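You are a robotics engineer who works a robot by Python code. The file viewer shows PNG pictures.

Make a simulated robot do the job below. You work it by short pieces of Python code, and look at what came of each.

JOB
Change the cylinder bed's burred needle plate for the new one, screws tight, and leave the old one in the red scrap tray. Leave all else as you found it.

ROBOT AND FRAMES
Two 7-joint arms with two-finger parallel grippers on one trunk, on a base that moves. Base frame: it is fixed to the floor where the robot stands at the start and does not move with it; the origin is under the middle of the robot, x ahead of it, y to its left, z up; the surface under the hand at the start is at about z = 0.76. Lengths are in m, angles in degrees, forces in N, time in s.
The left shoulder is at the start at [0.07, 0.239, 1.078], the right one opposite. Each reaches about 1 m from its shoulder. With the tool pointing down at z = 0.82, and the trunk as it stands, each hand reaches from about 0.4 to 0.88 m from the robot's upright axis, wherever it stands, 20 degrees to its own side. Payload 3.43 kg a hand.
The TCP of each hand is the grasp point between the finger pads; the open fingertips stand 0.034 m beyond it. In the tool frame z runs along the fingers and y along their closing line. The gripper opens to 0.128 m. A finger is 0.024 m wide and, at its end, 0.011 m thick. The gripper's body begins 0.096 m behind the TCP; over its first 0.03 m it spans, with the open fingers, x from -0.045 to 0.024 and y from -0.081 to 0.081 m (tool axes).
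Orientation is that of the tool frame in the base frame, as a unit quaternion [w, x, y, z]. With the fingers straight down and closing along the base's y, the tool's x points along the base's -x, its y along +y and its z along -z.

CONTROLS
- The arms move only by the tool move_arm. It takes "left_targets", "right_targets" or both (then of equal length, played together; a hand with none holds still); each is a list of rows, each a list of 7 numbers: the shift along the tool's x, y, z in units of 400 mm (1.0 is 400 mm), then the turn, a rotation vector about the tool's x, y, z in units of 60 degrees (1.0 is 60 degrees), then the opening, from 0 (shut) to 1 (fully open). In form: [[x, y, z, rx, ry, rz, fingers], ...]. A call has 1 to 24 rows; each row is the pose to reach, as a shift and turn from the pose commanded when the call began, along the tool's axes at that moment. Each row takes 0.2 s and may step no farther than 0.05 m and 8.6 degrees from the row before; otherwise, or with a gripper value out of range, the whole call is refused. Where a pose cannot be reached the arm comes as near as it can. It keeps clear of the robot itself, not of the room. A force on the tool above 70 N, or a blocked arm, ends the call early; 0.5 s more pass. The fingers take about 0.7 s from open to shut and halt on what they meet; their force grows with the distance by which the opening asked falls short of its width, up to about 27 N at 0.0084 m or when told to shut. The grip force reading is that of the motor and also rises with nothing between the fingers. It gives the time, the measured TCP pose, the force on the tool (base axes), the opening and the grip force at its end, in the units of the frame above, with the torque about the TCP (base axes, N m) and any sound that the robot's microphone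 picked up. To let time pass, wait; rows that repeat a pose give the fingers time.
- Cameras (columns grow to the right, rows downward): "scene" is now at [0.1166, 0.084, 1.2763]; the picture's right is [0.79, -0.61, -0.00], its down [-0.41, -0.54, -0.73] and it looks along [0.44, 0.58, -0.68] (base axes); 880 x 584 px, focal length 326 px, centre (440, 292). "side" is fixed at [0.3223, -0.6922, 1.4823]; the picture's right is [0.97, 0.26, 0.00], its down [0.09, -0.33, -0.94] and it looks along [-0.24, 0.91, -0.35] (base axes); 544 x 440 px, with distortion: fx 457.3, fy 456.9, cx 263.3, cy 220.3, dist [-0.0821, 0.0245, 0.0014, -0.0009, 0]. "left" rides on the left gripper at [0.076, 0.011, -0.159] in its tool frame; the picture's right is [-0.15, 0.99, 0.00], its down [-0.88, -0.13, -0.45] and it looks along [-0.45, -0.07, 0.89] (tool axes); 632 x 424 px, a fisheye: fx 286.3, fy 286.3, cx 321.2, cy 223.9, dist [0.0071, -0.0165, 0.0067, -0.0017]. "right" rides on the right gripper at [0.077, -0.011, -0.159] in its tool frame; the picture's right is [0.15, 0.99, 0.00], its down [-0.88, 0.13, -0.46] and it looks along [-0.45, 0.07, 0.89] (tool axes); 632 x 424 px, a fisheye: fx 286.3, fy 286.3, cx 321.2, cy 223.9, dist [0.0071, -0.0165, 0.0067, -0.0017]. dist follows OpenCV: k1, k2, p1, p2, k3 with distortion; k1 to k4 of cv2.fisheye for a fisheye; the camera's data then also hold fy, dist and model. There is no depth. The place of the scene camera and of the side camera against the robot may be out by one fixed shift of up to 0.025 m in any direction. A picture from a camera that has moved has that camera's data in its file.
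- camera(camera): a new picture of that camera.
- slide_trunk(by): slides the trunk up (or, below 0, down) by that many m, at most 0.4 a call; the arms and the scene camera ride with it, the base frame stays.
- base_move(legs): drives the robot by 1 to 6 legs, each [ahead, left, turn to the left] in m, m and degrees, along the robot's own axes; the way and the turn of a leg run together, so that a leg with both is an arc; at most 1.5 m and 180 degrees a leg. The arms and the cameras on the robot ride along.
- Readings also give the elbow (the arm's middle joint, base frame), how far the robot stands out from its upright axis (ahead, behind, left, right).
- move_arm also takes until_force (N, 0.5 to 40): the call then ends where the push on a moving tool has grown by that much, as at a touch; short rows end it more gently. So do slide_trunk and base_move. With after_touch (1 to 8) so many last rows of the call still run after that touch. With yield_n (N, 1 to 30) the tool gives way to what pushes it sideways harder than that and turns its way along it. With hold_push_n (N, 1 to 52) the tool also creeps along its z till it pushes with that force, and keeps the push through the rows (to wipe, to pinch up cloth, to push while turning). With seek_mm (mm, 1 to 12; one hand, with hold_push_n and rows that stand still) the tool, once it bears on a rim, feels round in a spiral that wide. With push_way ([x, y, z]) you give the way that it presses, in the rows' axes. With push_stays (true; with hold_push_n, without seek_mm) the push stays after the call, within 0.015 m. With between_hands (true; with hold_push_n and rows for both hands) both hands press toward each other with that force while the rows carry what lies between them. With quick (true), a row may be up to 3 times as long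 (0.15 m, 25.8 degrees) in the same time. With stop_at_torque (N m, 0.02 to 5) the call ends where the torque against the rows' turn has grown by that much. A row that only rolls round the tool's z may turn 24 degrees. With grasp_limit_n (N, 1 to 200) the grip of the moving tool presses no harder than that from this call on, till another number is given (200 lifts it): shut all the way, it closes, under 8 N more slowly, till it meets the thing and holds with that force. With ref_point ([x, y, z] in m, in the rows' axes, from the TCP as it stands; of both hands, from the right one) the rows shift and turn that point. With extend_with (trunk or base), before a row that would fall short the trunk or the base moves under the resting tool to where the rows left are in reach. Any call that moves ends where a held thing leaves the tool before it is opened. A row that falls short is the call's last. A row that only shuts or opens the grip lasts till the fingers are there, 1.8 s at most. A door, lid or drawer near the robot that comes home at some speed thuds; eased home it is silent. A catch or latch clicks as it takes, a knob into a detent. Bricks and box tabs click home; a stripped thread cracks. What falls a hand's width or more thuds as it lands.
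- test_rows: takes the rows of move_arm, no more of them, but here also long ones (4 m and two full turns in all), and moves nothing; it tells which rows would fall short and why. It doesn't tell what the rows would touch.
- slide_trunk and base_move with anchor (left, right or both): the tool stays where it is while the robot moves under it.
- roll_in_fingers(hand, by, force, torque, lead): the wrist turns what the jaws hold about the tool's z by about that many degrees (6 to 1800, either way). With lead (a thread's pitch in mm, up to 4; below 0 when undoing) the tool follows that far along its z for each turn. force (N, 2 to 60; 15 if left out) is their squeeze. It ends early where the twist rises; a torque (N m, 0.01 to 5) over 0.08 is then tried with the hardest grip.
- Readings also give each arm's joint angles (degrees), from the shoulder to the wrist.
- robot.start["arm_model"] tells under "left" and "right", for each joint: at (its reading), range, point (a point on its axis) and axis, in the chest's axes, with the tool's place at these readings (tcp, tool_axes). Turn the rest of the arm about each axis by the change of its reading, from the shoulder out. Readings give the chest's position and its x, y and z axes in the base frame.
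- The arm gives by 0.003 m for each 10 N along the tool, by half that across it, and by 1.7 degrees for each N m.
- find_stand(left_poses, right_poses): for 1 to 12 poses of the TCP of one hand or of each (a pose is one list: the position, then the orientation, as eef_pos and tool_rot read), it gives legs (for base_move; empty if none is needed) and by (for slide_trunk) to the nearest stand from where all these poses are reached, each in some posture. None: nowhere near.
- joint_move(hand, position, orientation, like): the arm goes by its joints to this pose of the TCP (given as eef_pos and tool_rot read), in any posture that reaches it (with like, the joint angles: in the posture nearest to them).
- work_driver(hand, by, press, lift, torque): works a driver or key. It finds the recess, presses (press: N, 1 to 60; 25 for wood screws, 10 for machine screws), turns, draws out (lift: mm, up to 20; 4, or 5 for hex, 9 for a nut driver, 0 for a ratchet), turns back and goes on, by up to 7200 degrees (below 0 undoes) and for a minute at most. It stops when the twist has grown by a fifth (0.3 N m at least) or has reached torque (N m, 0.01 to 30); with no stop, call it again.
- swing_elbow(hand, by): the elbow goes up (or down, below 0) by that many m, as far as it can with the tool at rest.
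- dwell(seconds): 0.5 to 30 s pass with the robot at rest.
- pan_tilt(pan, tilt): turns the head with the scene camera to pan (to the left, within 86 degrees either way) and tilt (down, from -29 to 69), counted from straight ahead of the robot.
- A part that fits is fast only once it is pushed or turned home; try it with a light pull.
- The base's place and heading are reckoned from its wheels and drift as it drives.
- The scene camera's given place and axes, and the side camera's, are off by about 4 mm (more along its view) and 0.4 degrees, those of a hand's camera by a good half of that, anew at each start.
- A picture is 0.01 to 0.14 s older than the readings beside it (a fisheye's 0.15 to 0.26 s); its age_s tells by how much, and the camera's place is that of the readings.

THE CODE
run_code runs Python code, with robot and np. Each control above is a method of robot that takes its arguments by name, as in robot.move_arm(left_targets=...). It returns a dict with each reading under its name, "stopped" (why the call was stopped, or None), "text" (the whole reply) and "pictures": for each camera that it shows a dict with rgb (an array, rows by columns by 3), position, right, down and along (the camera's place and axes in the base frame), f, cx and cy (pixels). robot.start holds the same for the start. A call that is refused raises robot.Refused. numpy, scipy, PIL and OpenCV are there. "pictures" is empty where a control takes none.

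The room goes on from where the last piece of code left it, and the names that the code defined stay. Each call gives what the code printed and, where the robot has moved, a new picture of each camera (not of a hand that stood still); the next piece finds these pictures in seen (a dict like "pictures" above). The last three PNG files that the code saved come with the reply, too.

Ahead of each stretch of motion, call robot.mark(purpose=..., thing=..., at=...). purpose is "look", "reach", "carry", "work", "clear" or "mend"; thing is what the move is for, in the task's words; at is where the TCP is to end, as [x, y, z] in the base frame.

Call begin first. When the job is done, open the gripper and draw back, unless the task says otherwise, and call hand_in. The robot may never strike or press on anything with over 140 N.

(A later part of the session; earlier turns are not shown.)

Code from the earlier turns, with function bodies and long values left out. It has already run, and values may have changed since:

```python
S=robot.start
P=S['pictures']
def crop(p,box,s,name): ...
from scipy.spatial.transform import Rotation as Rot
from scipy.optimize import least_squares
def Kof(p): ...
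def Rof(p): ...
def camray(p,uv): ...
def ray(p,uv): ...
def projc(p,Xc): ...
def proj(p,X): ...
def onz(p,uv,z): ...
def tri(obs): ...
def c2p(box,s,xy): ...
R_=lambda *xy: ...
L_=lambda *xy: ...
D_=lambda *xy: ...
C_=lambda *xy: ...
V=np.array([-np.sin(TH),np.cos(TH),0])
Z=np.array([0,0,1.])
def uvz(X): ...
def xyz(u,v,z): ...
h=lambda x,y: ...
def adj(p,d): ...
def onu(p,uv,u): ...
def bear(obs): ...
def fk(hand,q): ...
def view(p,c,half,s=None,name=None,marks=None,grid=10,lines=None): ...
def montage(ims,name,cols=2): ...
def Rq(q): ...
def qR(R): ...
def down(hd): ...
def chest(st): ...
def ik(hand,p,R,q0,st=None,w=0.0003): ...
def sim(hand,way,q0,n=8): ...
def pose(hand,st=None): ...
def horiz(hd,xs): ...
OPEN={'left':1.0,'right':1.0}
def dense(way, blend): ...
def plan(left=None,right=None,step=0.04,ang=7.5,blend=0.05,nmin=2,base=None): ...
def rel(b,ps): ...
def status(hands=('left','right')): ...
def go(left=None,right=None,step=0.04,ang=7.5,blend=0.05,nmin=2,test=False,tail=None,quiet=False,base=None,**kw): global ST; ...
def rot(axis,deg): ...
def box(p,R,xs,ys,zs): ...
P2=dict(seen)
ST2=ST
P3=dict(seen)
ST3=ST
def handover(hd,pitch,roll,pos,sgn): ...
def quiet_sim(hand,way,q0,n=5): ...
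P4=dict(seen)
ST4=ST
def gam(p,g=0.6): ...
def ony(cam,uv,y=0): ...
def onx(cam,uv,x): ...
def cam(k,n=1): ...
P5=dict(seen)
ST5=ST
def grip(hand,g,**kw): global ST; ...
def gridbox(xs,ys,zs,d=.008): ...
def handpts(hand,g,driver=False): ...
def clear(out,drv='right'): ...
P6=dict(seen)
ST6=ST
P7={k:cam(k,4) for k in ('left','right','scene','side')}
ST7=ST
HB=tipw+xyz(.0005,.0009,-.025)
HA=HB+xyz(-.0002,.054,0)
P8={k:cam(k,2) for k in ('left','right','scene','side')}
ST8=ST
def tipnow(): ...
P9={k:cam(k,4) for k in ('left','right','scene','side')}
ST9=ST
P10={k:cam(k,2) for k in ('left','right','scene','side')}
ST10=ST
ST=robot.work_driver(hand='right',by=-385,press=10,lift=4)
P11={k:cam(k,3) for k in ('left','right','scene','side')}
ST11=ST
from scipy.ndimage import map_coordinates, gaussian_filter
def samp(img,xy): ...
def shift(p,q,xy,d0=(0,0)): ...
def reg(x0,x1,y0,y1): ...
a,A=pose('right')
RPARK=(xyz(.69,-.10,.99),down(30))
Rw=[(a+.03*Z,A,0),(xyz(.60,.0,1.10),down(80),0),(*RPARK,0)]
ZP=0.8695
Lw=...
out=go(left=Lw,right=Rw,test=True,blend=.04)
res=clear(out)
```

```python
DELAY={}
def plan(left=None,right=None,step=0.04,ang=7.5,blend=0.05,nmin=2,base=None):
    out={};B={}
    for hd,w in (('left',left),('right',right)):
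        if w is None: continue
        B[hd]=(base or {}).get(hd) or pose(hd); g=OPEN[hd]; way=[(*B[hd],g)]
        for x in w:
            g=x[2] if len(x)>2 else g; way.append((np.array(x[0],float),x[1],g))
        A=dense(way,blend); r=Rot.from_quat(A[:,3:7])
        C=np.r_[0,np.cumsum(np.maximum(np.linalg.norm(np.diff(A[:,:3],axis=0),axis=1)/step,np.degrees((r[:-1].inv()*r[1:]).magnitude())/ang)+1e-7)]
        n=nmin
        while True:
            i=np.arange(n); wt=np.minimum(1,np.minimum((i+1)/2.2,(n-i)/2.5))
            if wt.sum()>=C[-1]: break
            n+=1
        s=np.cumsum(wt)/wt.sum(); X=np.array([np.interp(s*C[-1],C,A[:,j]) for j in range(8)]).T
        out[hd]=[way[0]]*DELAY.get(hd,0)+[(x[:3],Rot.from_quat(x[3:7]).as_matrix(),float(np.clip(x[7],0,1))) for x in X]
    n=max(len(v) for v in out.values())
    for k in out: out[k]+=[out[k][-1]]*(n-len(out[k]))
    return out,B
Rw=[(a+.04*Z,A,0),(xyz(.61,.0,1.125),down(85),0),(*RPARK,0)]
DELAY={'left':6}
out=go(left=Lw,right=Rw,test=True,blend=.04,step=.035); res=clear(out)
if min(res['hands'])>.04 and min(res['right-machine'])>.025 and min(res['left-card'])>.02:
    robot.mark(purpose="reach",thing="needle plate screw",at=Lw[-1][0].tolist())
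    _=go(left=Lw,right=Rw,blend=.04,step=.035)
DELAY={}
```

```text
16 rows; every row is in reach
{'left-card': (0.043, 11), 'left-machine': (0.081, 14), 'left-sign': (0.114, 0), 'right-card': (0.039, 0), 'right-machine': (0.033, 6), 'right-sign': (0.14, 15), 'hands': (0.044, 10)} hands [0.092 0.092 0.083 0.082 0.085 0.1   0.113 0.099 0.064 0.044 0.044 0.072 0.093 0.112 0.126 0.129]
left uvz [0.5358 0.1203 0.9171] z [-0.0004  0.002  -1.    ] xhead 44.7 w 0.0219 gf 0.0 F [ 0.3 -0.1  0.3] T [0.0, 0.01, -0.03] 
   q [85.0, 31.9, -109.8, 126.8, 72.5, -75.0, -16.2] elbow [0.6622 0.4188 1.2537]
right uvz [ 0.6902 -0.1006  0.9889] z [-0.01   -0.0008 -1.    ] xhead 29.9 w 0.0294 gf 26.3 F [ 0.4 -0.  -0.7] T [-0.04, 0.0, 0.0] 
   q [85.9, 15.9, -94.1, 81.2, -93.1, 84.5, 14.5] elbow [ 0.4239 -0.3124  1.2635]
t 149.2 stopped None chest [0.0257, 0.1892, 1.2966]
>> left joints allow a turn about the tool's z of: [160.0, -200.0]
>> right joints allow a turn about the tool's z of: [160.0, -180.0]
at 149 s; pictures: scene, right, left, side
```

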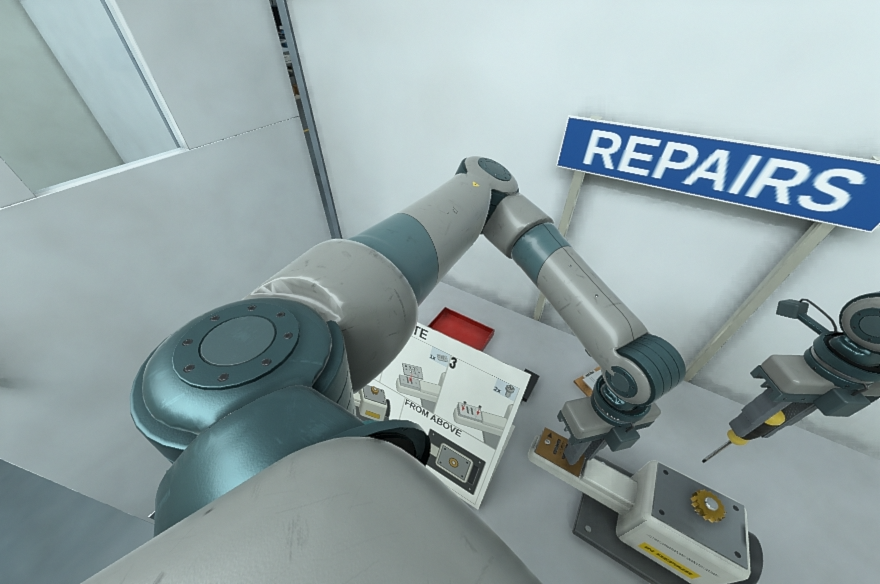

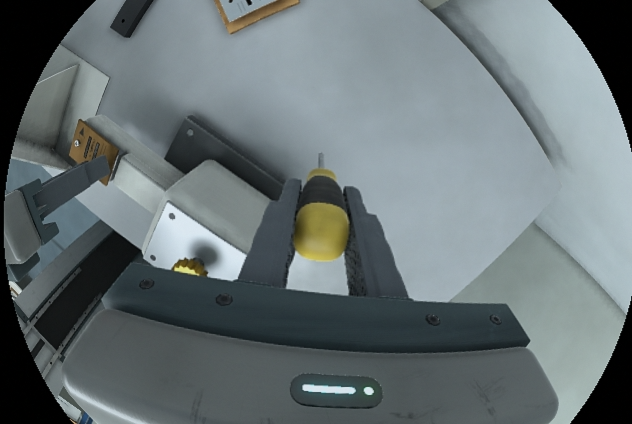

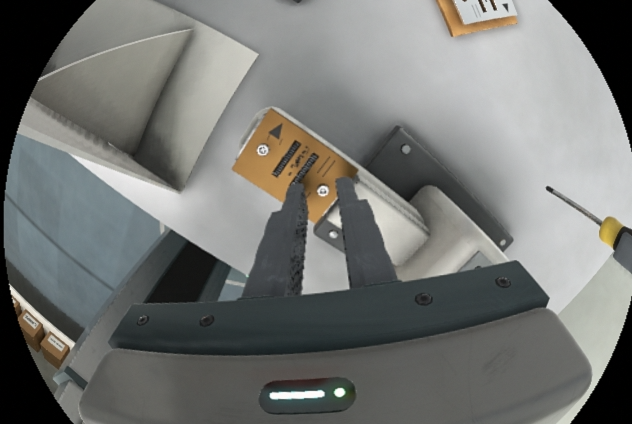

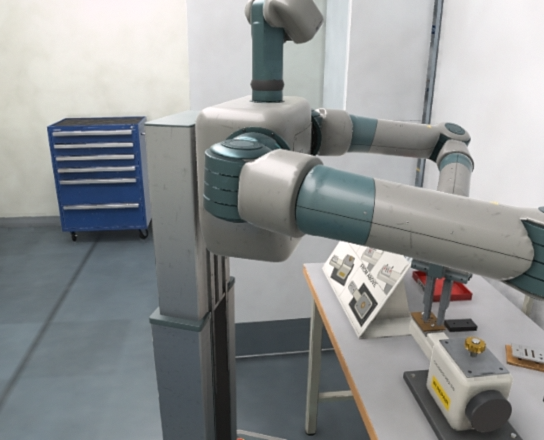

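```python
P12={k:cam(k,4) for k in ('left','right','scene','side')}; ST12=ST
view(P12['left'],(297,168),(70,62),8,'a.png')
view(gam(P12['left'],.8),(322,195),(30,26),16,'b.png')
montage([view(gam(P12['right'],.8),(96,155),(30,38),8),view(gam(P12['scene'],.8),(568,450),(35,30),8),view(gam(P12['side'],.8),(430,315),(22,22),12)],'c.png',3)
```

```text
a.png origin 227 106 scale 8
b.png origin 292 169 scale 16
at 149 s; pictures: a.png, b.png, c.png
```

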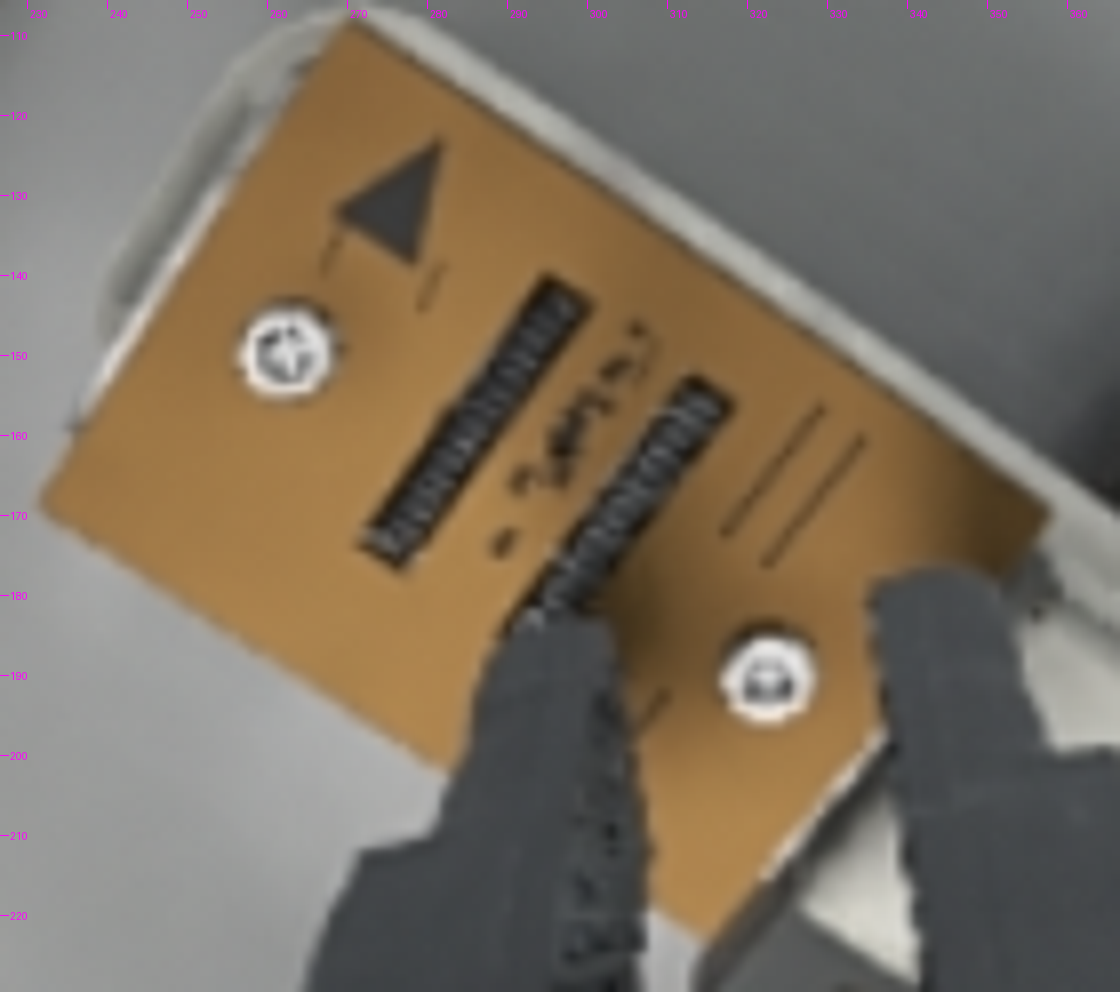

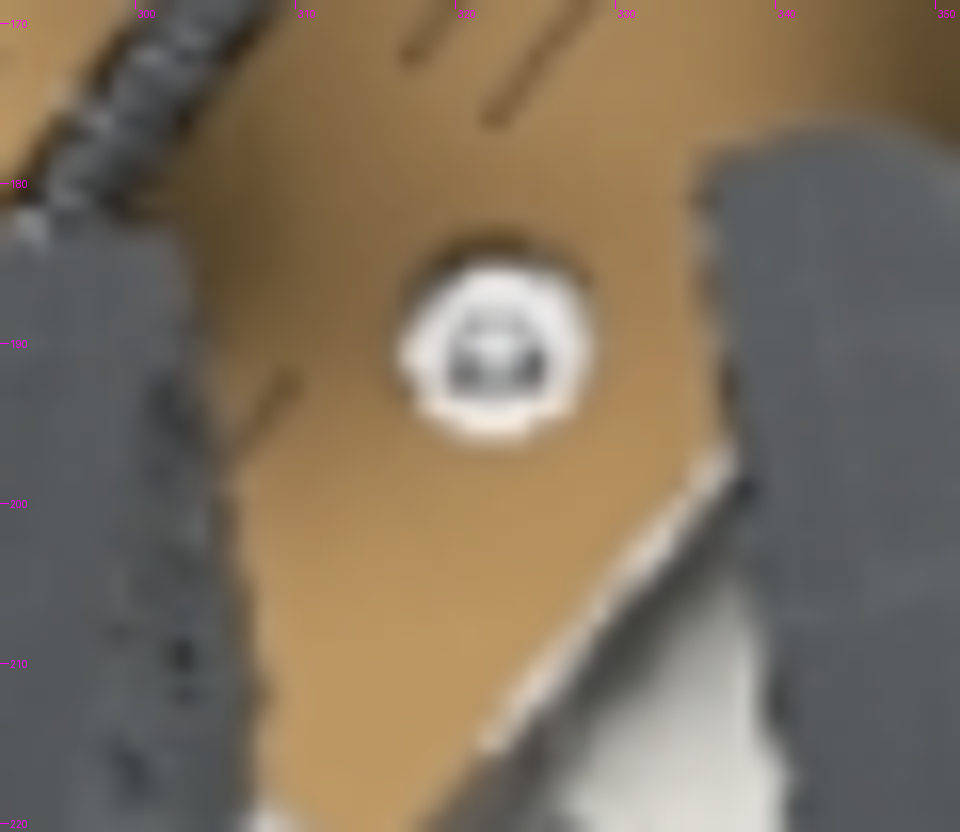

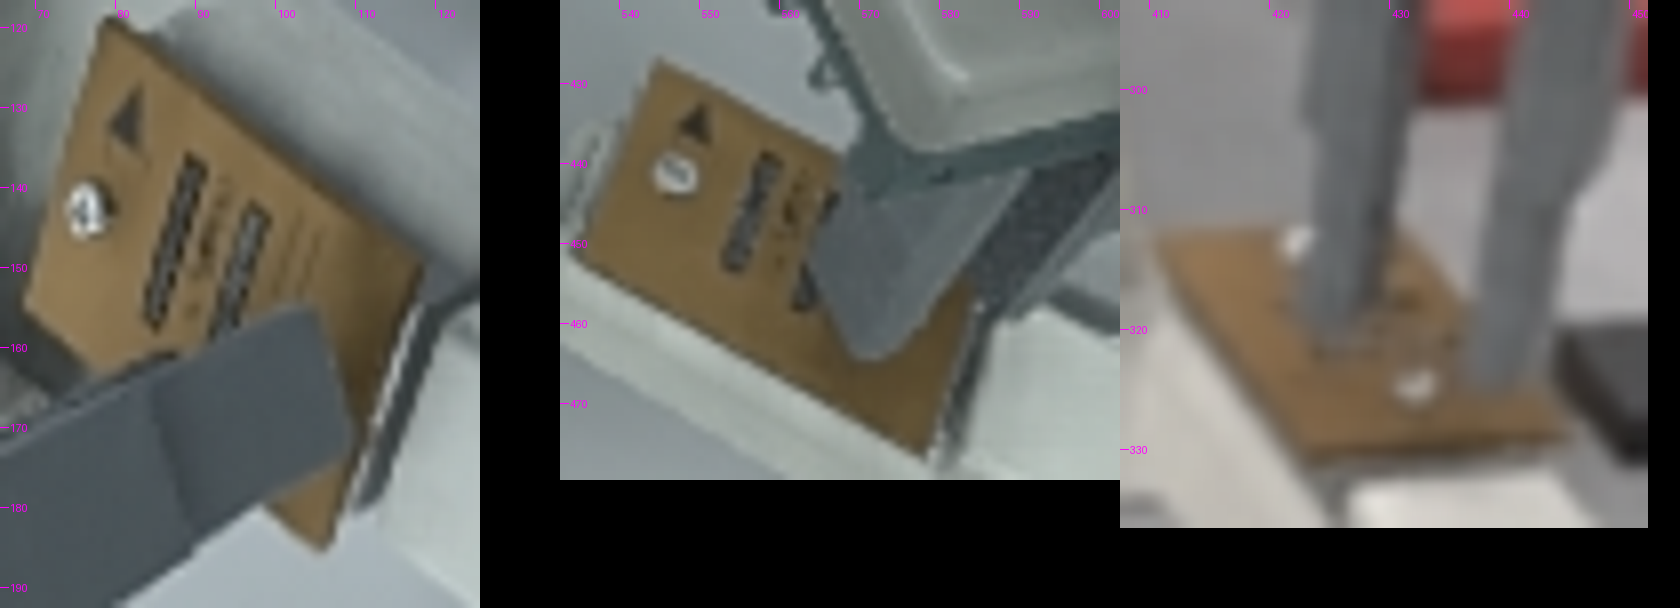

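```python
def mount(hand,pics):
    ps=[];Rs=[]
    for Pp,st in pics:
        p,R=pose(hand,st); ps.append(R.T@(Pp[hand]['position']-p)); Rs.append(R.T@Rof(Pp[hand]))
    print(np.array(ps)); return np.mean(ps,0),Rot.from_matrix(np.array(Rs)).mean().as_matrix()
MT={'left':mount('left',[(P,S),(P2,ST2),(P3,ST3),(P4,ST4),(P7,ST7),(P12,ST12),(P6,ST6)]),'right':mount('right',[(P,S),(P4,ST4),(P5,ST5),(P7,ST7),(P8,ST8),(P12,ST12),(P10,ST10)])}
def toolof(hand,pic):
    R=Rof(pic)@MT[hand][1].T; return pic['position']-R@MT[hand][0],R
def camat(hand,pic,p,R,d):
    q=dict(pic); Rc=R@Rot.from_rotvec(d[3:]).as_matrix()@MT[hand][1]; q['position']=p+R@(MT[hand][0]+d[:3]); q['right'],q['down'],q['along']=Rc.T; return q
montage([view(P4['left'],(430,204),36,9),view(gam(P4['right'],.7),(204,37),36,9),view(gam(P4['right'],.7),(238,139),36,9),view(gam(P4['right'],.5),(271,61),36,9)],'a.png')
montage([view(gam(P7['right'],.5),(436,72),36,9),view(gam(P7['right'],.8),(460,178),36,9),view(gam(P12['left'],.8),(478,28),(45,28),7),view(gam(P12['right'],.8),(255,25),(45,25),7)],'b.png')
```

```text
[[ 0.0773  0.0109 -0.1605]
 [ 0.0756  0.0114 -0.1604]
 [ 0.076   0.0111 -0.1599]
 [ 0.0769  0.0105 -0.1595]
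 [ 0.0762  0.0114 -0.1615]
 [ 0.077   0.0123 -0.1597]
 [ 0.0775  0.0128 -0.1591]]
[[ 0.0757 -0.0107 -0.1586]
 [ 0.0767 -0.011  -0.1598]
 [ 0.0774 -0.0116 -0.1586]
 [ 0.0766 -0.0109 -0.1583]
 [ 0.075  -0.011  -0.1597]
 [ 0.0772 -0.0107 -0.1592]
 [ 0.0792 -0.0114 -0.1587]]
at 149 s; pictures: a.png, b.png
```

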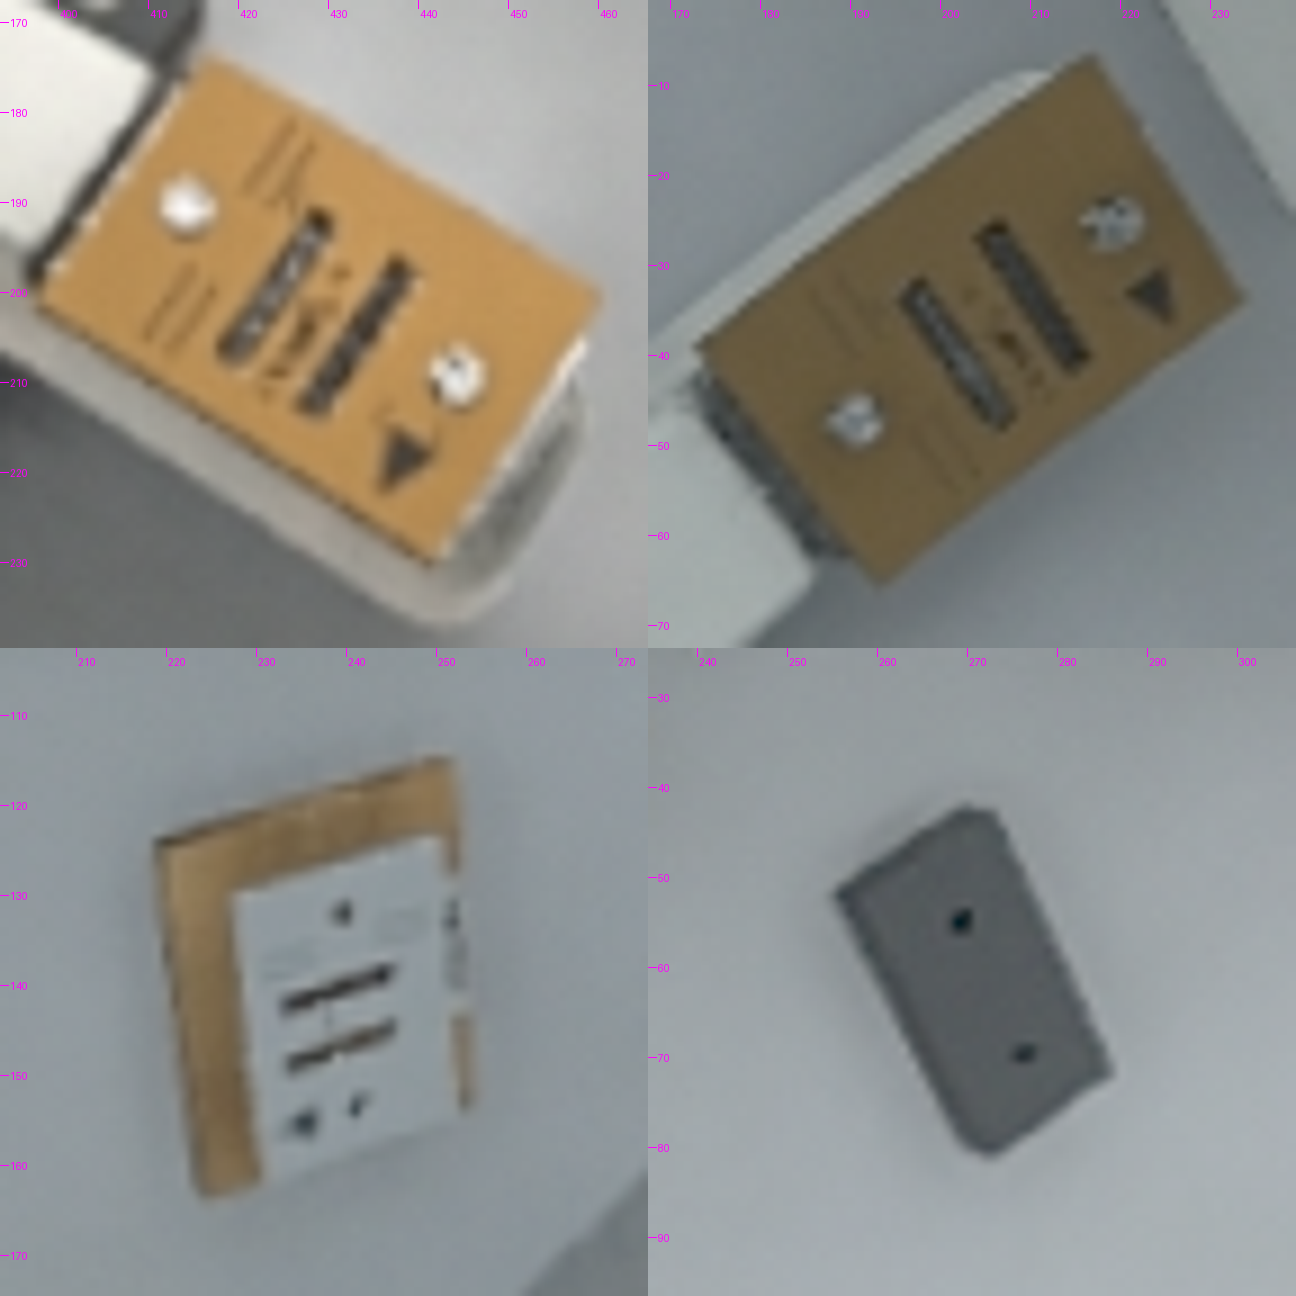

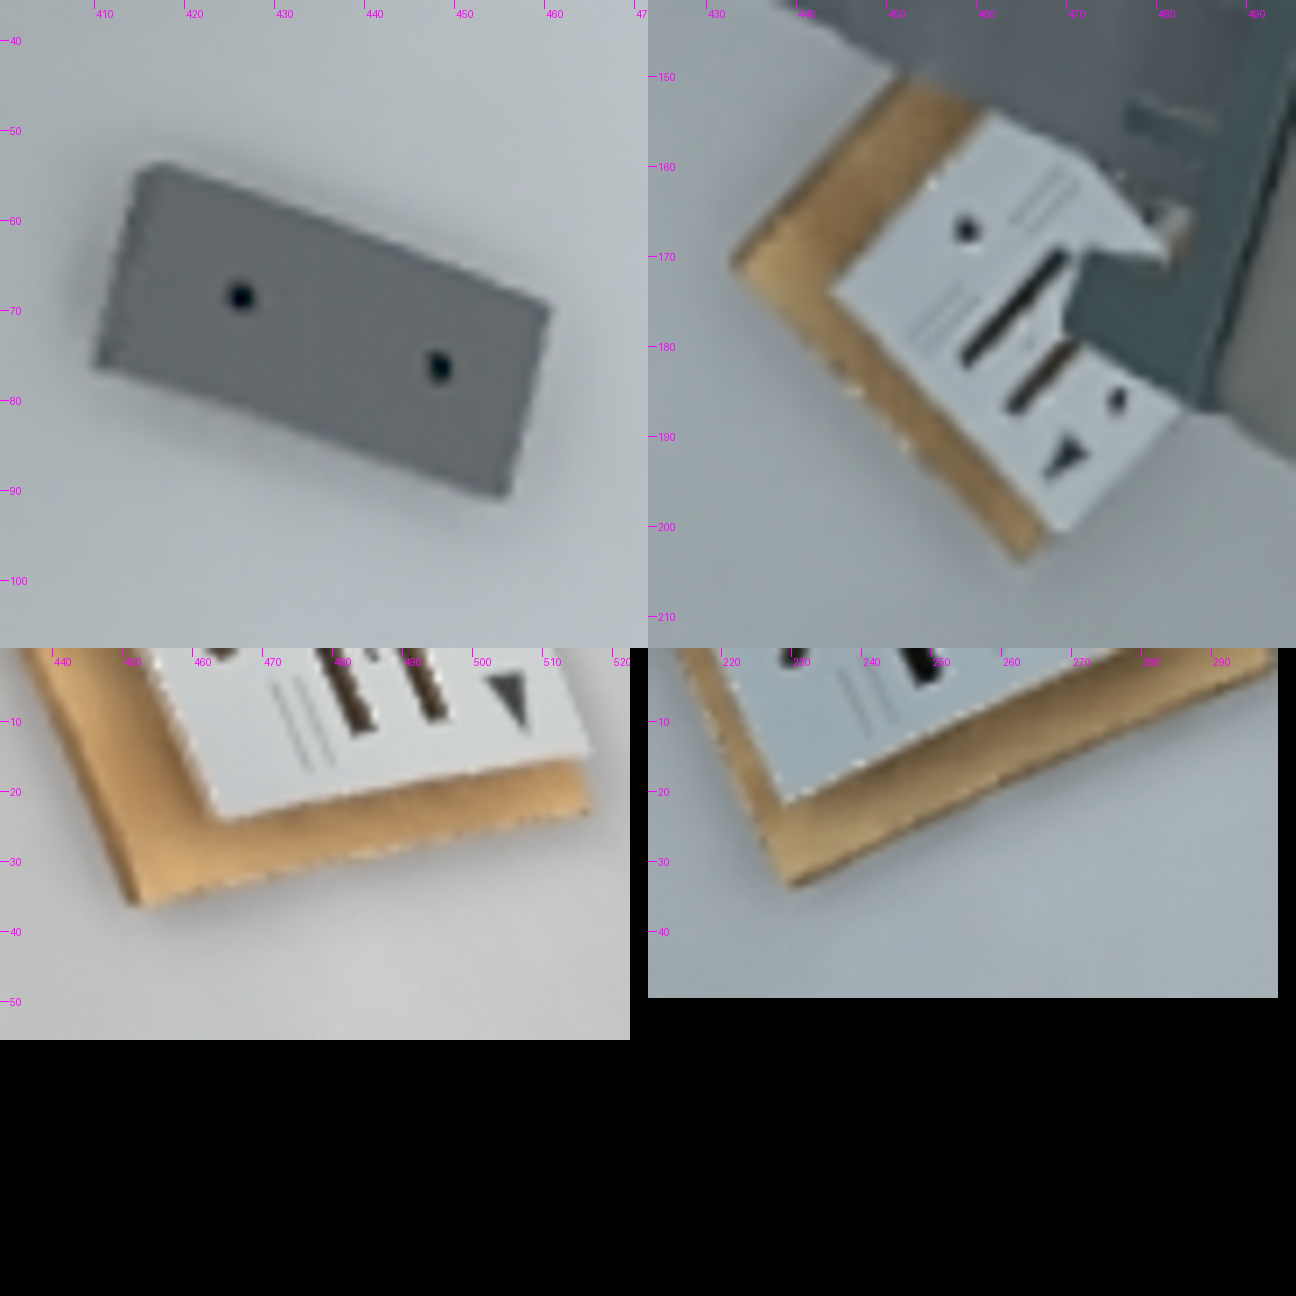

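```python
for Pp,st in [(P7,ST7),(P8,ST8),(P9,ST9),(P10,ST10),(P11,ST11)]:
    print(Pp['left']['position'],Pp['left']['along'],st['left_eef_pos'],proj(Pp['left'],HA)-proj(P7['left'],HA),shift(P7['left'],Pp['left'],reg(174,186,194,208)))
OBS=[('left',P7['left'],{'o--':(172.4,257.3),'o-+':(146.8,190.3),'o++':(184.8,185.8),'o+-':(209.8,261.7),'h1':(325.3,71.8),'h2':(367.6,68.4),
   'n--':(437.9,186.3),'n+-':(410.4,230.2),'n++':(470.0,261.0),'n-+':(500.0,223.0),'nB':(434.9,215.1),'nA':(475.9,237.6)}),
('right',P7['right'],{'o--':(299.9,154.4),'o-+':(308.6,92.5),'o++':(353.3,99.7),'o+-':(342.6,160.6),'h1':(426.3,68.5),'h2':(448.3,76.2),'n+-':(443.6,173.7),'nB':(458.8,167),'nA':(475.7,185.9),'n++':(469,201.3)}),
('left',P4['left'],{'o--':(416.4,173.3),'o-+':(460.6,199.9),'o++':(441.7,230.2),'o+-':(397.3,201.1)}),
('right',P4['right'],{'o--':(173,39.3),'o-+':(217,6.6),'o++':(234,33.8),'o+-':(193.3,66),'h1':(269.3,54.8),'h2':(276.2,69.6),'n+-':(227.3,129.7),'n--':(250.6,123.2),'nB':(239.6,131.9),'nA':(241.2,153.3)}),
('left',P12['left'],{'o--':(314.6,223.6),'o-+':(231.1,169),'o++':(269.9,107.8),'o+-':(357.8,170.2),'n+-':(463.8,24.5),'n++':(516.8,14.8)}),
('right',P12['right'],{'o--':(106,185.8),'o-+':(68.1,154.8),'o++':(78.3,119),'o+-':(117.3,149.7),'n+-':(228.8,22)}),
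]
FOBS={'left':[(.1282,1,-1,(232,193.8)),(.1282,-1,-1,(239.8,221.5)),(.1282,1,1,(408.6,169.3)),(.0525,1,-1,(281.3,186)),(.0525,-1,-1,(287.5,215)),(.0525,1,1,(356.8,175)),(.0219,1,-1,(302.5,183.2)),(.0219,-1,-1,(308,212)),(.0219,1,1,(334.8,178.2))],
'right':[(.1277,1,-1,(233.8,171.8)),(.1277,-1,-1,(233.3,200)),(.1277,1,1,(408.2,195.8)),(.1277,-1,1,(401,223.3)),(.0488,1,-1,(287.5,178.2))]}
def rz(a): return np.array([[np.cos(a),-np.sin(a),0],[np.sin(a),np.cos(a),0],[0,0,1]])
def model(x):
    W,L,D=x[8:11]; M={}
    for nm,c in (('o',x[0:4]),('n',x[4:8])):
        for k,l in {'--':(-W/2,-L/2),'-+':(-W/2,L/2),'++':(W/2,L/2),'+-':(W/2,-L/2),'A':(0,D/2),'B':(0,-D/2)}.items(): M[nm+k]=xyz(*(c[:3]+rz(c[3])@[*l,0]))
    M['h1']=xyz(x[11],x[12],x[15]); M['h2']=xyz(x[13],x[14],x[15]); return M
def BA(sp=.0003,sr=.0008):
    x0=np.r_[.536,.146,.87,0,.79,.10,.779,np.radians(-119),.055,.08,.054,.68,.26,.72,.26,.774,.011,.0005,np.zeros(12+6*len(OBS))]
    def f(x):
        M=model(x); dm={'left':x[18:24],'right':x[24:30]}; r=[]
        for i,(hd,pic,o) in enumerate(OBS):
            e=x[30+6*i:36+6*i]; p,R=toolof(hd,pic); c=camat(hd,pic,p+e[:3],Rot.from_rotvec(e[3:]).as_matrix()@R,dm[hd])
            r.append((proj(c,[M[k] for k in o])-np.array(list(o.values()))).ravel()/.3)
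        for hd in FOBS:
            c=camat(hd,P[hd],np.zeros(3),np.eye(3),dm[hd])
            r.append((proj(c,[(sx*x[16],sy*(w/2+x[17]),.034) for w,sx,sy,_ in FOBS[hd]])-np.array([o[3] for o in FOBS[hd]])).ravel()/.4)
        for hd in dm: r.append(dm[hd]/np.r_[[.002]*3,[.004]*3])
        r.append(x[30:]/np.tile(np.r_[[sp]*3,[sr]*3],len(OBS)))
        return np.concatenate(r)
    s=least_squares(f,x0,x_scale=.001); sd=np.sqrt(np.diag(np.linalg.inv(s.jac.T@s.jac)))
    print('rms',np.sqrt(np.mean(s.fun**2)),np.abs(s.fun).max())
    for nm,sl in {'old':slice(0,4),'new':slice(4,8),'WLD':slice(8,11),'holes':slice(11,16),'finger':slice(16,18),'mL':slice(18,24),'mR':slice(24,30)}.items(): print(nm,s.x[sl],'+-',sd[sl])
    print(s.x[30:].reshape(-1,6)); return s.x
XB=BA()
```

```text
[0.6121 0.4992 1.0517] [-0.1185 -0.5232 -0.8439] [0.5903, 0.4092, 0.8986] [0. 0.] [0. 0.]
[0.6121 0.4992 1.0518] [-0.1183 -0.5231 -0.844 ] [0.5903, 0.4092, 0.8987] [-0.0012 -0.0774] [-0.0721  0.0571]
[0.6125 0.4995 1.0519] [-0.1182 -0.5231 -0.844 ] [0.5907, 0.4095, 0.8988] [-0.2299  0.017 ] [0.0414 0.0456]
[0.6124 0.4993 1.0518] [-0.1183 -0.523  -0.8441] [0.5906, 0.4093, 0.8987] [-0.2227 -0.0348] [-0.346   0.1299]
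[0.6125 0.4995 1.0519] [-0.1182 -0.5231 -0.844 ] [0.5907, 0.4095, 0.8988] [-0.2299  0.017 ] [-0.0886 -0.0478]
rms 0.7697993571232078 2.3014133075804786
old [0.5375 0.1461 0.8686 0.0023] +- [0.0002 0.0002 0.0004 0.0019]
new [ 0.8017  0.0996  0.7834 -2.0875] +- [0.0003 0.0004 0.0006 0.0028]
WLD [0.0556 0.0798 0.0539] +- [0.0002 0.0002 0.0004]
holes [0.6812 0.2601 0.7211 0.2586 0.7763] +- [0.0004 0.0004 0.0004 0.0004 0.0008]
finger [0.0115 0.0007] +- [0.0001 0.0001]
mL [-0.0015 -0.0017  0.0029 -0.0057 -0.0049 -0.0042] +- [0.0004 0.0003 0.0005 0.0014 0.0016 0.0012]
mR [-0.0005  0.     -0.0002 -0.0014  0.0011  0.0002] +- [0.0004 0.0003 0.0005 0.0011 0.0013 0.0011]
[[ 0.0004 -0.0007 -0.0003 -0.0002 -0.0001  0.0001]
 [-0.0005 -0.0003  0.0001 -0.0005  0.0005  0.0002]
 [-0.0002  0.0003 -0.0001  0.0006  0.0002 -0.0006]
 [-0.0001  0.0002  0.0001  0.0009  0.0001  0.0001]
 [ 0.0003  0.0004  0.0001  0.0004  0.0002  0.0006]
 [-0.      0.      0.0001  0.0001  0.      0.    ]]
at 149 s; pictures: none, as the robot has not moved
```

```python
DM={'left':XB[18:24],'right':XB[24:30]}
CT={hd:camat(hd,P[hd],np.zeros(3),np.eye(3),DM[hd]) for hd in DM}
def fixcam(hd,pic,st=None):
    p,R=toolof(hd,pic)
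    if st is not None:
        p2,R2=pose(hd,st); p=(p+p2)/2; R=Rot.from_matrix(np.array([R,R2])).mean().as_matrix()
    return camat(hd,pic,p,R,DM[hd]),p,R
e=XB[30+24:36+24]; p,R=toolof('left',P12['left']); p=p+e[:3]; R=Rot.from_rotvec(e[3:]).as_matrix()@R
c=camat('left',P12['left'],p,R,DM['left']); ZP=XB[2]
ft=p+.034*R[:,2]; print('fingertip',uvz(ft),uvz(R[:,2]),'reading',uvz(pose('left')[0]))
hB=onz(c,(322.6,190.4),ZP+.0032); hA=onz(c,(262.3,149.6),ZP+.0032); print(uvz(hB),uvz(hA),'rel',uvz(hB-ft))
print('diam',np.linalg.norm(np.diff(onz(c,[(316.4,190.6),(328.8,190.2)],ZP+.003),axis=0)))
print('axis px',proj(CT['left'],[(0,0,z) for z in (.03,.032,.034,.04,.045)]))
```

```text
fingertip [0.5369 0.1201 0.883 ] [-0.001   0.0012 -1.    ] reading [0.5358 0.1203 0.9171]
[0.5374 0.1189 0.8718] [0.5373 0.1732 0.8718] rel [ 0.0005 -0.0012 -0.0112]
diam 0.009356868568571179
axis px [[321.0391 197.5267]
 [321.0245 196.4719]
 [321.0101 195.4362]
 [320.9686 192.4386]
 [320.9356 190.0592]]
at 149 s; pictures: none, as the robot has not moved
```

```python
def nudge(hand,d,g=None,dR=None,step=.008,**kw):
    p,R=pose(hand); return go(**{hand:[(p+d,R if dR is None else dR@R,OPEN[hand] if g is None else g)]},step=step,nmin=1,**kw)
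robot.mark(purpose="reach",thing="needle plate screw",at=(hB+.032*Z).tolist())
_=nudge('left',xyz(.0005,-.0012,-.0133),g=.135)
P13={k:cam(k,3) for k in ('left','right','side')}; ST13=ST
axp=proj(CT['left'],(0,0,.032))
view(gam(P13['left'],.8),(297,172),(72,66),7,'a.png',marks=axp)
montage([view(gam(P13['right'],.8),(100,160),(25,30),10),view(gam(P13['side'],.8),(432,320),(18,18),16)],'b.png')
```

```text
left uvz [0.5362 0.1181 0.9046] z [-0.0004  0.002  -1.    ] xhead 44.7 w 0.0186 gf 0.0 F [-0.4  0.6  0.1] T [0.0, 0.03, 0.0] 
   q [83.6, 31.4, -110.4, 125.7, 71.1, -74.4, -16.4] elbow [0.6623 0.4171 1.2434]
t 150.5 stopped None chest [0.0257, 0.1891, 1.2966]
>> left joints allow a turn about the tool's z of: [170.0, -210.0]
a.png origin 225 106 scale 7
at 150 s; pictures: scene, left, side, a.png, b.png
```

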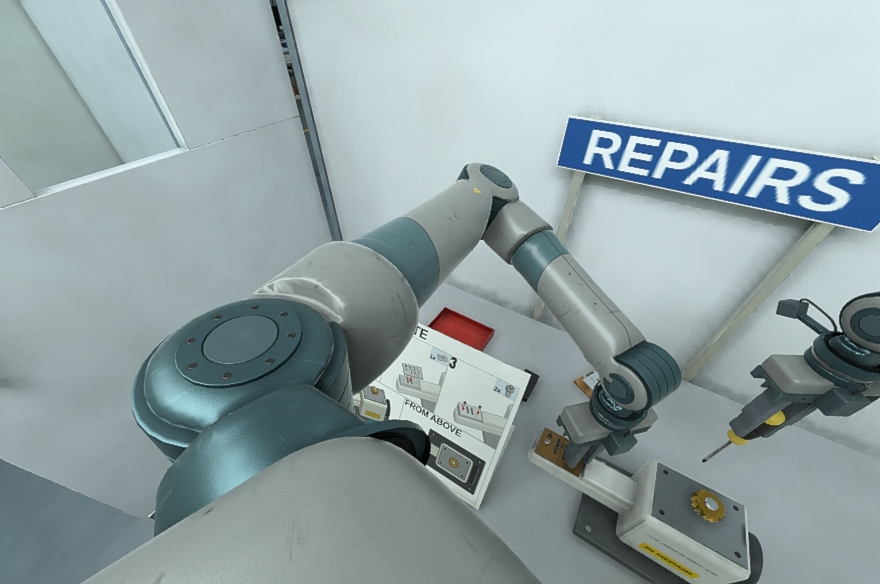

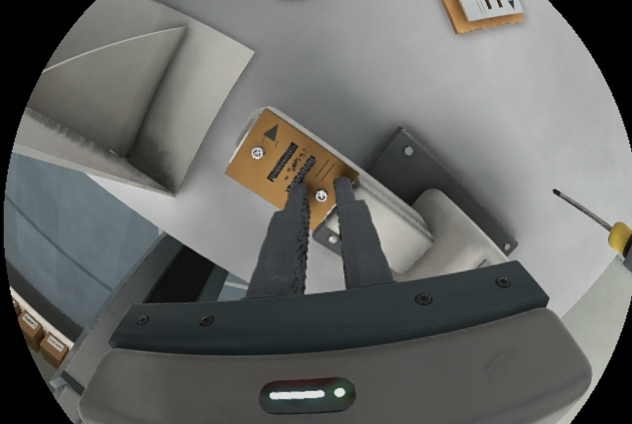

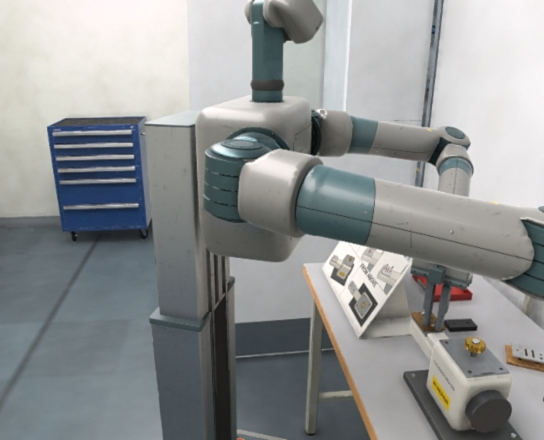

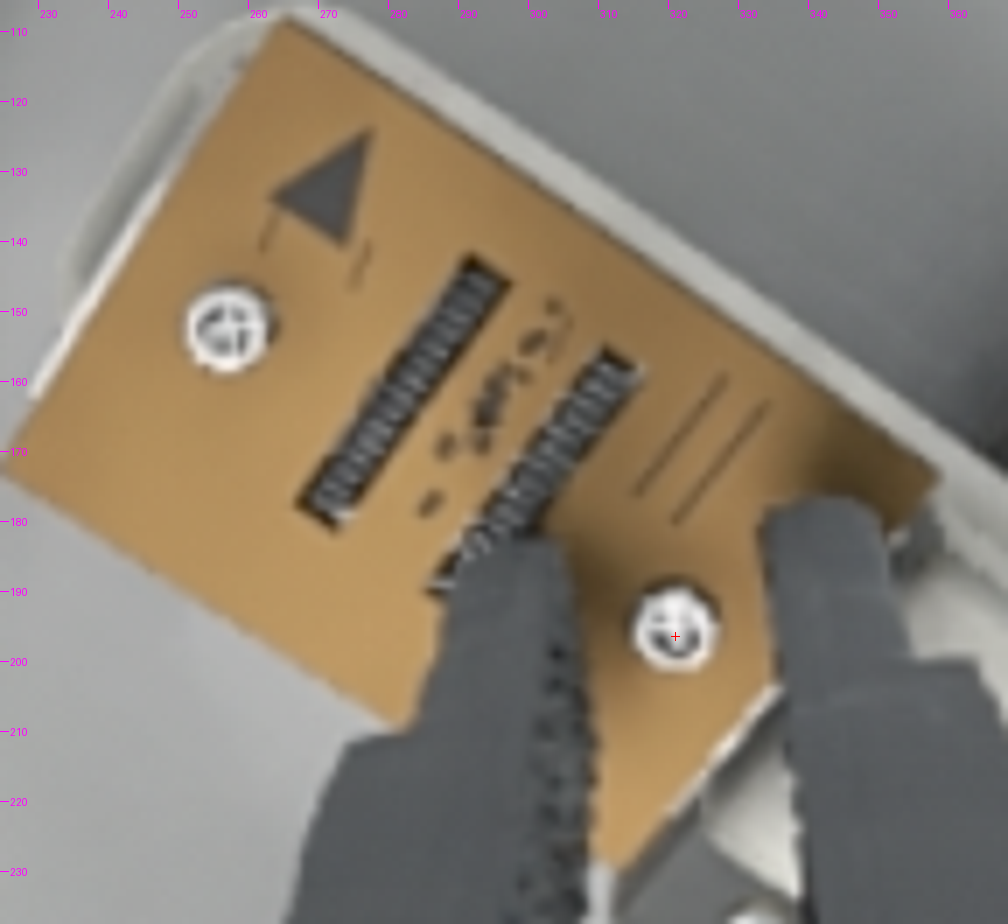

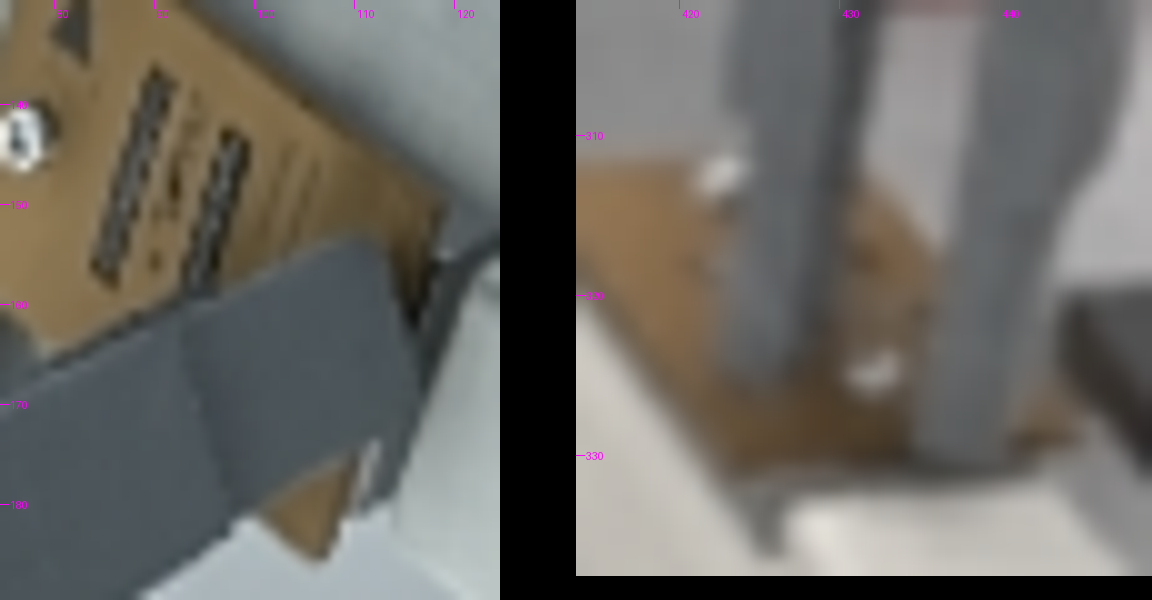

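```python
MB=model(XB)
def locate(hd,pic,st,o):
    c,p,R=fixcam(hd,pic,st)
    def f(e): return np.r_[(proj(camat(hd,pic,p+e[:3],Rot.from_rotvec(e[3:]).as_matrix()@R,DM[hd]),[MB[k] for k in o])-np.array(list(o.values()))).ravel()/.3,e[:3]/.001,e[3:]/.0015]
    s=least_squares(f,np.zeros(6),x_scale=.001); e=s.x; p=p+e[:3]; R=Rot.from_rotvec(e[3:]).as_matrix()@R
    print('tips',uvz(p+.034*R[:,2]),'corr',uvz(e[:3]),'rms',np.sqrt(np.mean(s.fun**2)).round(2)); return camat(hd,pic,p,R,DM[hd]),p,R
c,p,R=locate('left',P13['left'],ST13,{'o-+':(224.2,172.4),'o++':(265.2,107.3),'o+-':(359,173.8),'o--':(312.8,230.8)})
gap=(p+.034*R[:,2])[2]-ZP; print(gap)
if gap>.0015: _=nudge('left',xyz(0,0,-(gap-.0009)))
robot.mark(purpose="work",thing="needle plate screw",at=(hB+.036*Z).tolist())
ST=robot.roll_in_fingers(hand='left',by=-360,lead=-0.8); status(['left'])
P14={k:cam(k,3) for k in ('left','right','side')}; ST14=ST
view(gam(P14['left'],.8),(321,196),(50,50),9,'a.png',marks=axp)
```

```text
tips [0.5367 0.1185 0.8699] corr [ 0.0005  0.0005 -0.0004] rms 0.95
0.0013031088935713253
left uvz [0.5369 0.119  0.9052] z [-0.0051  0.005  -1.    ] xhead -135.2 w 0.015 gf 0.1 F [ 0.1  0.4 -0.1] T [0.02, 0.01, 0.0] 
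   q [56.1, 32.9, -76.3, 125.6, 63.7, -101.3, 152.5] elbow [0.6065 0.4465 1.0926]
t 164.0 stopped None chest [0.0252, 0.1892, 1.2967]
>> fingers rolled: -360.0
>> strokes: 3
a.png origin 271 146 scale 9
at 164 s; pictures: scene, left, side, a.png
```

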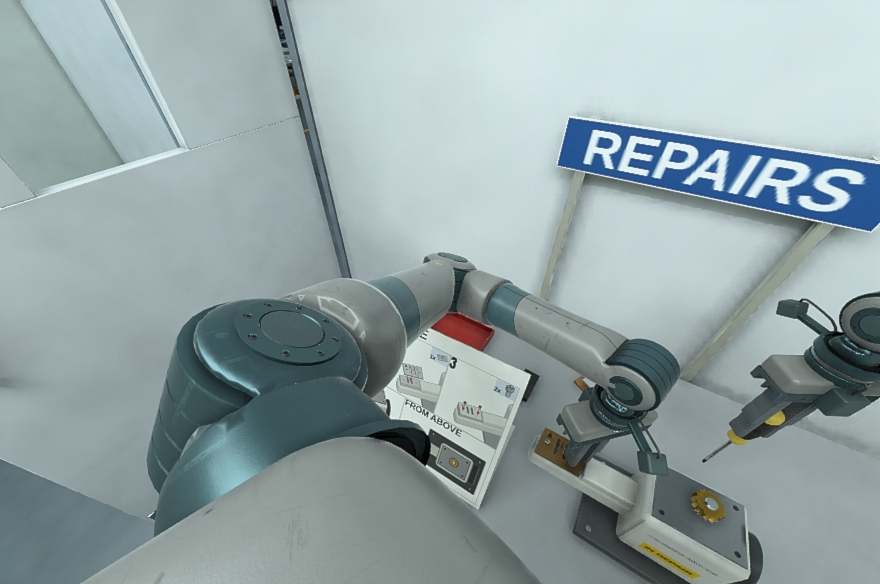

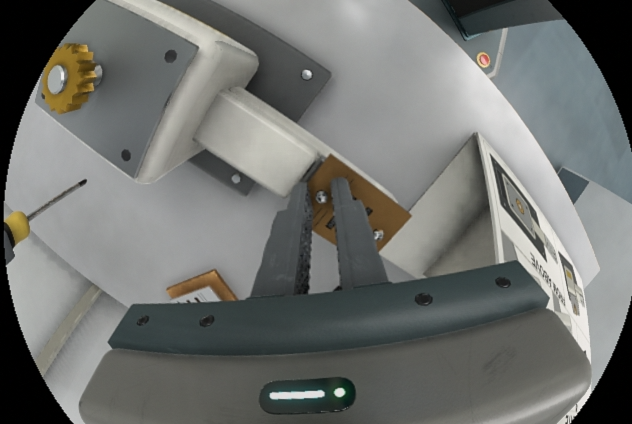

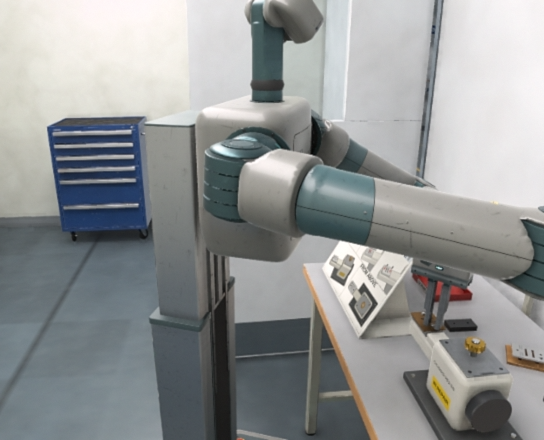

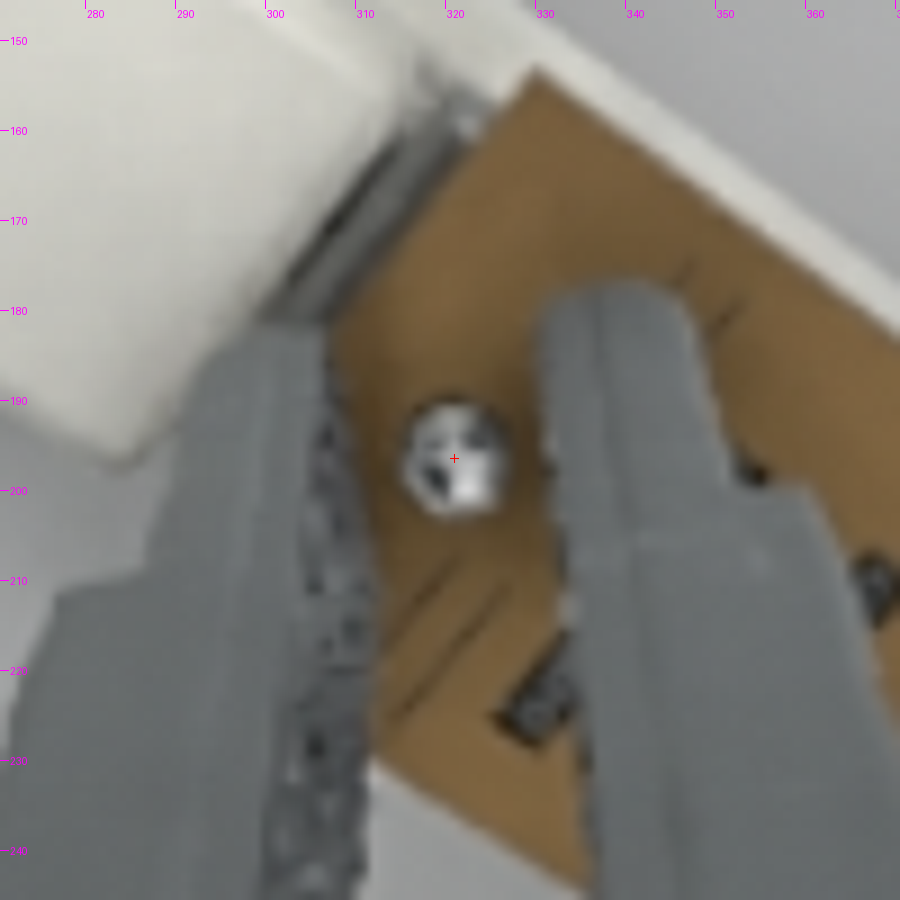

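```python
print('card shift px',shift(P12['scene'],seen['scene'],reg(435,520,400,490)),'machine',shift(P12['scene'],seen['scene'],reg(680,740,490,560)))
robot.mark(purpose="mend",thing="left elbow near the instruction card",at=pose('left')[0].tolist())
ST=robot.swing_elbow(hand='left',by=0.16); status(['left'])
P15={k:cam(k,3) for k in ('left','right','side')}; ST15=ST
view(gam(P15['left'],.8),(345,210),(72,62),7,'a.png',marks=axp)
montage([view(gam(x['side'],.8),(432,320),(14,14),16) for x in (P12,P13,P15)],'b.png',3)
```

```text
card shift px [ 0.1073 -0.0178] machine [ 0.0344 -0.0485]
left uvz [0.5369 0.1184 0.9053] z [-0.0051  0.005  -1.    ] xhead -135.2 w 0.015 gf 0.1 F [-0.  -0.1  0.4] T [0.01, 0.02, -0.02] 
   q [85.4, 31.0, -112.2, 125.5, 72.0, -72.8, 163.9] elbow [0.6615 0.4105 1.2525]
t 165.8 stopped None chest [0.0257, 0.1891, 1.2964]
a.png origin 273 148 scale 7
at 166 s; pictures: scene, side, a.png, b.png
```

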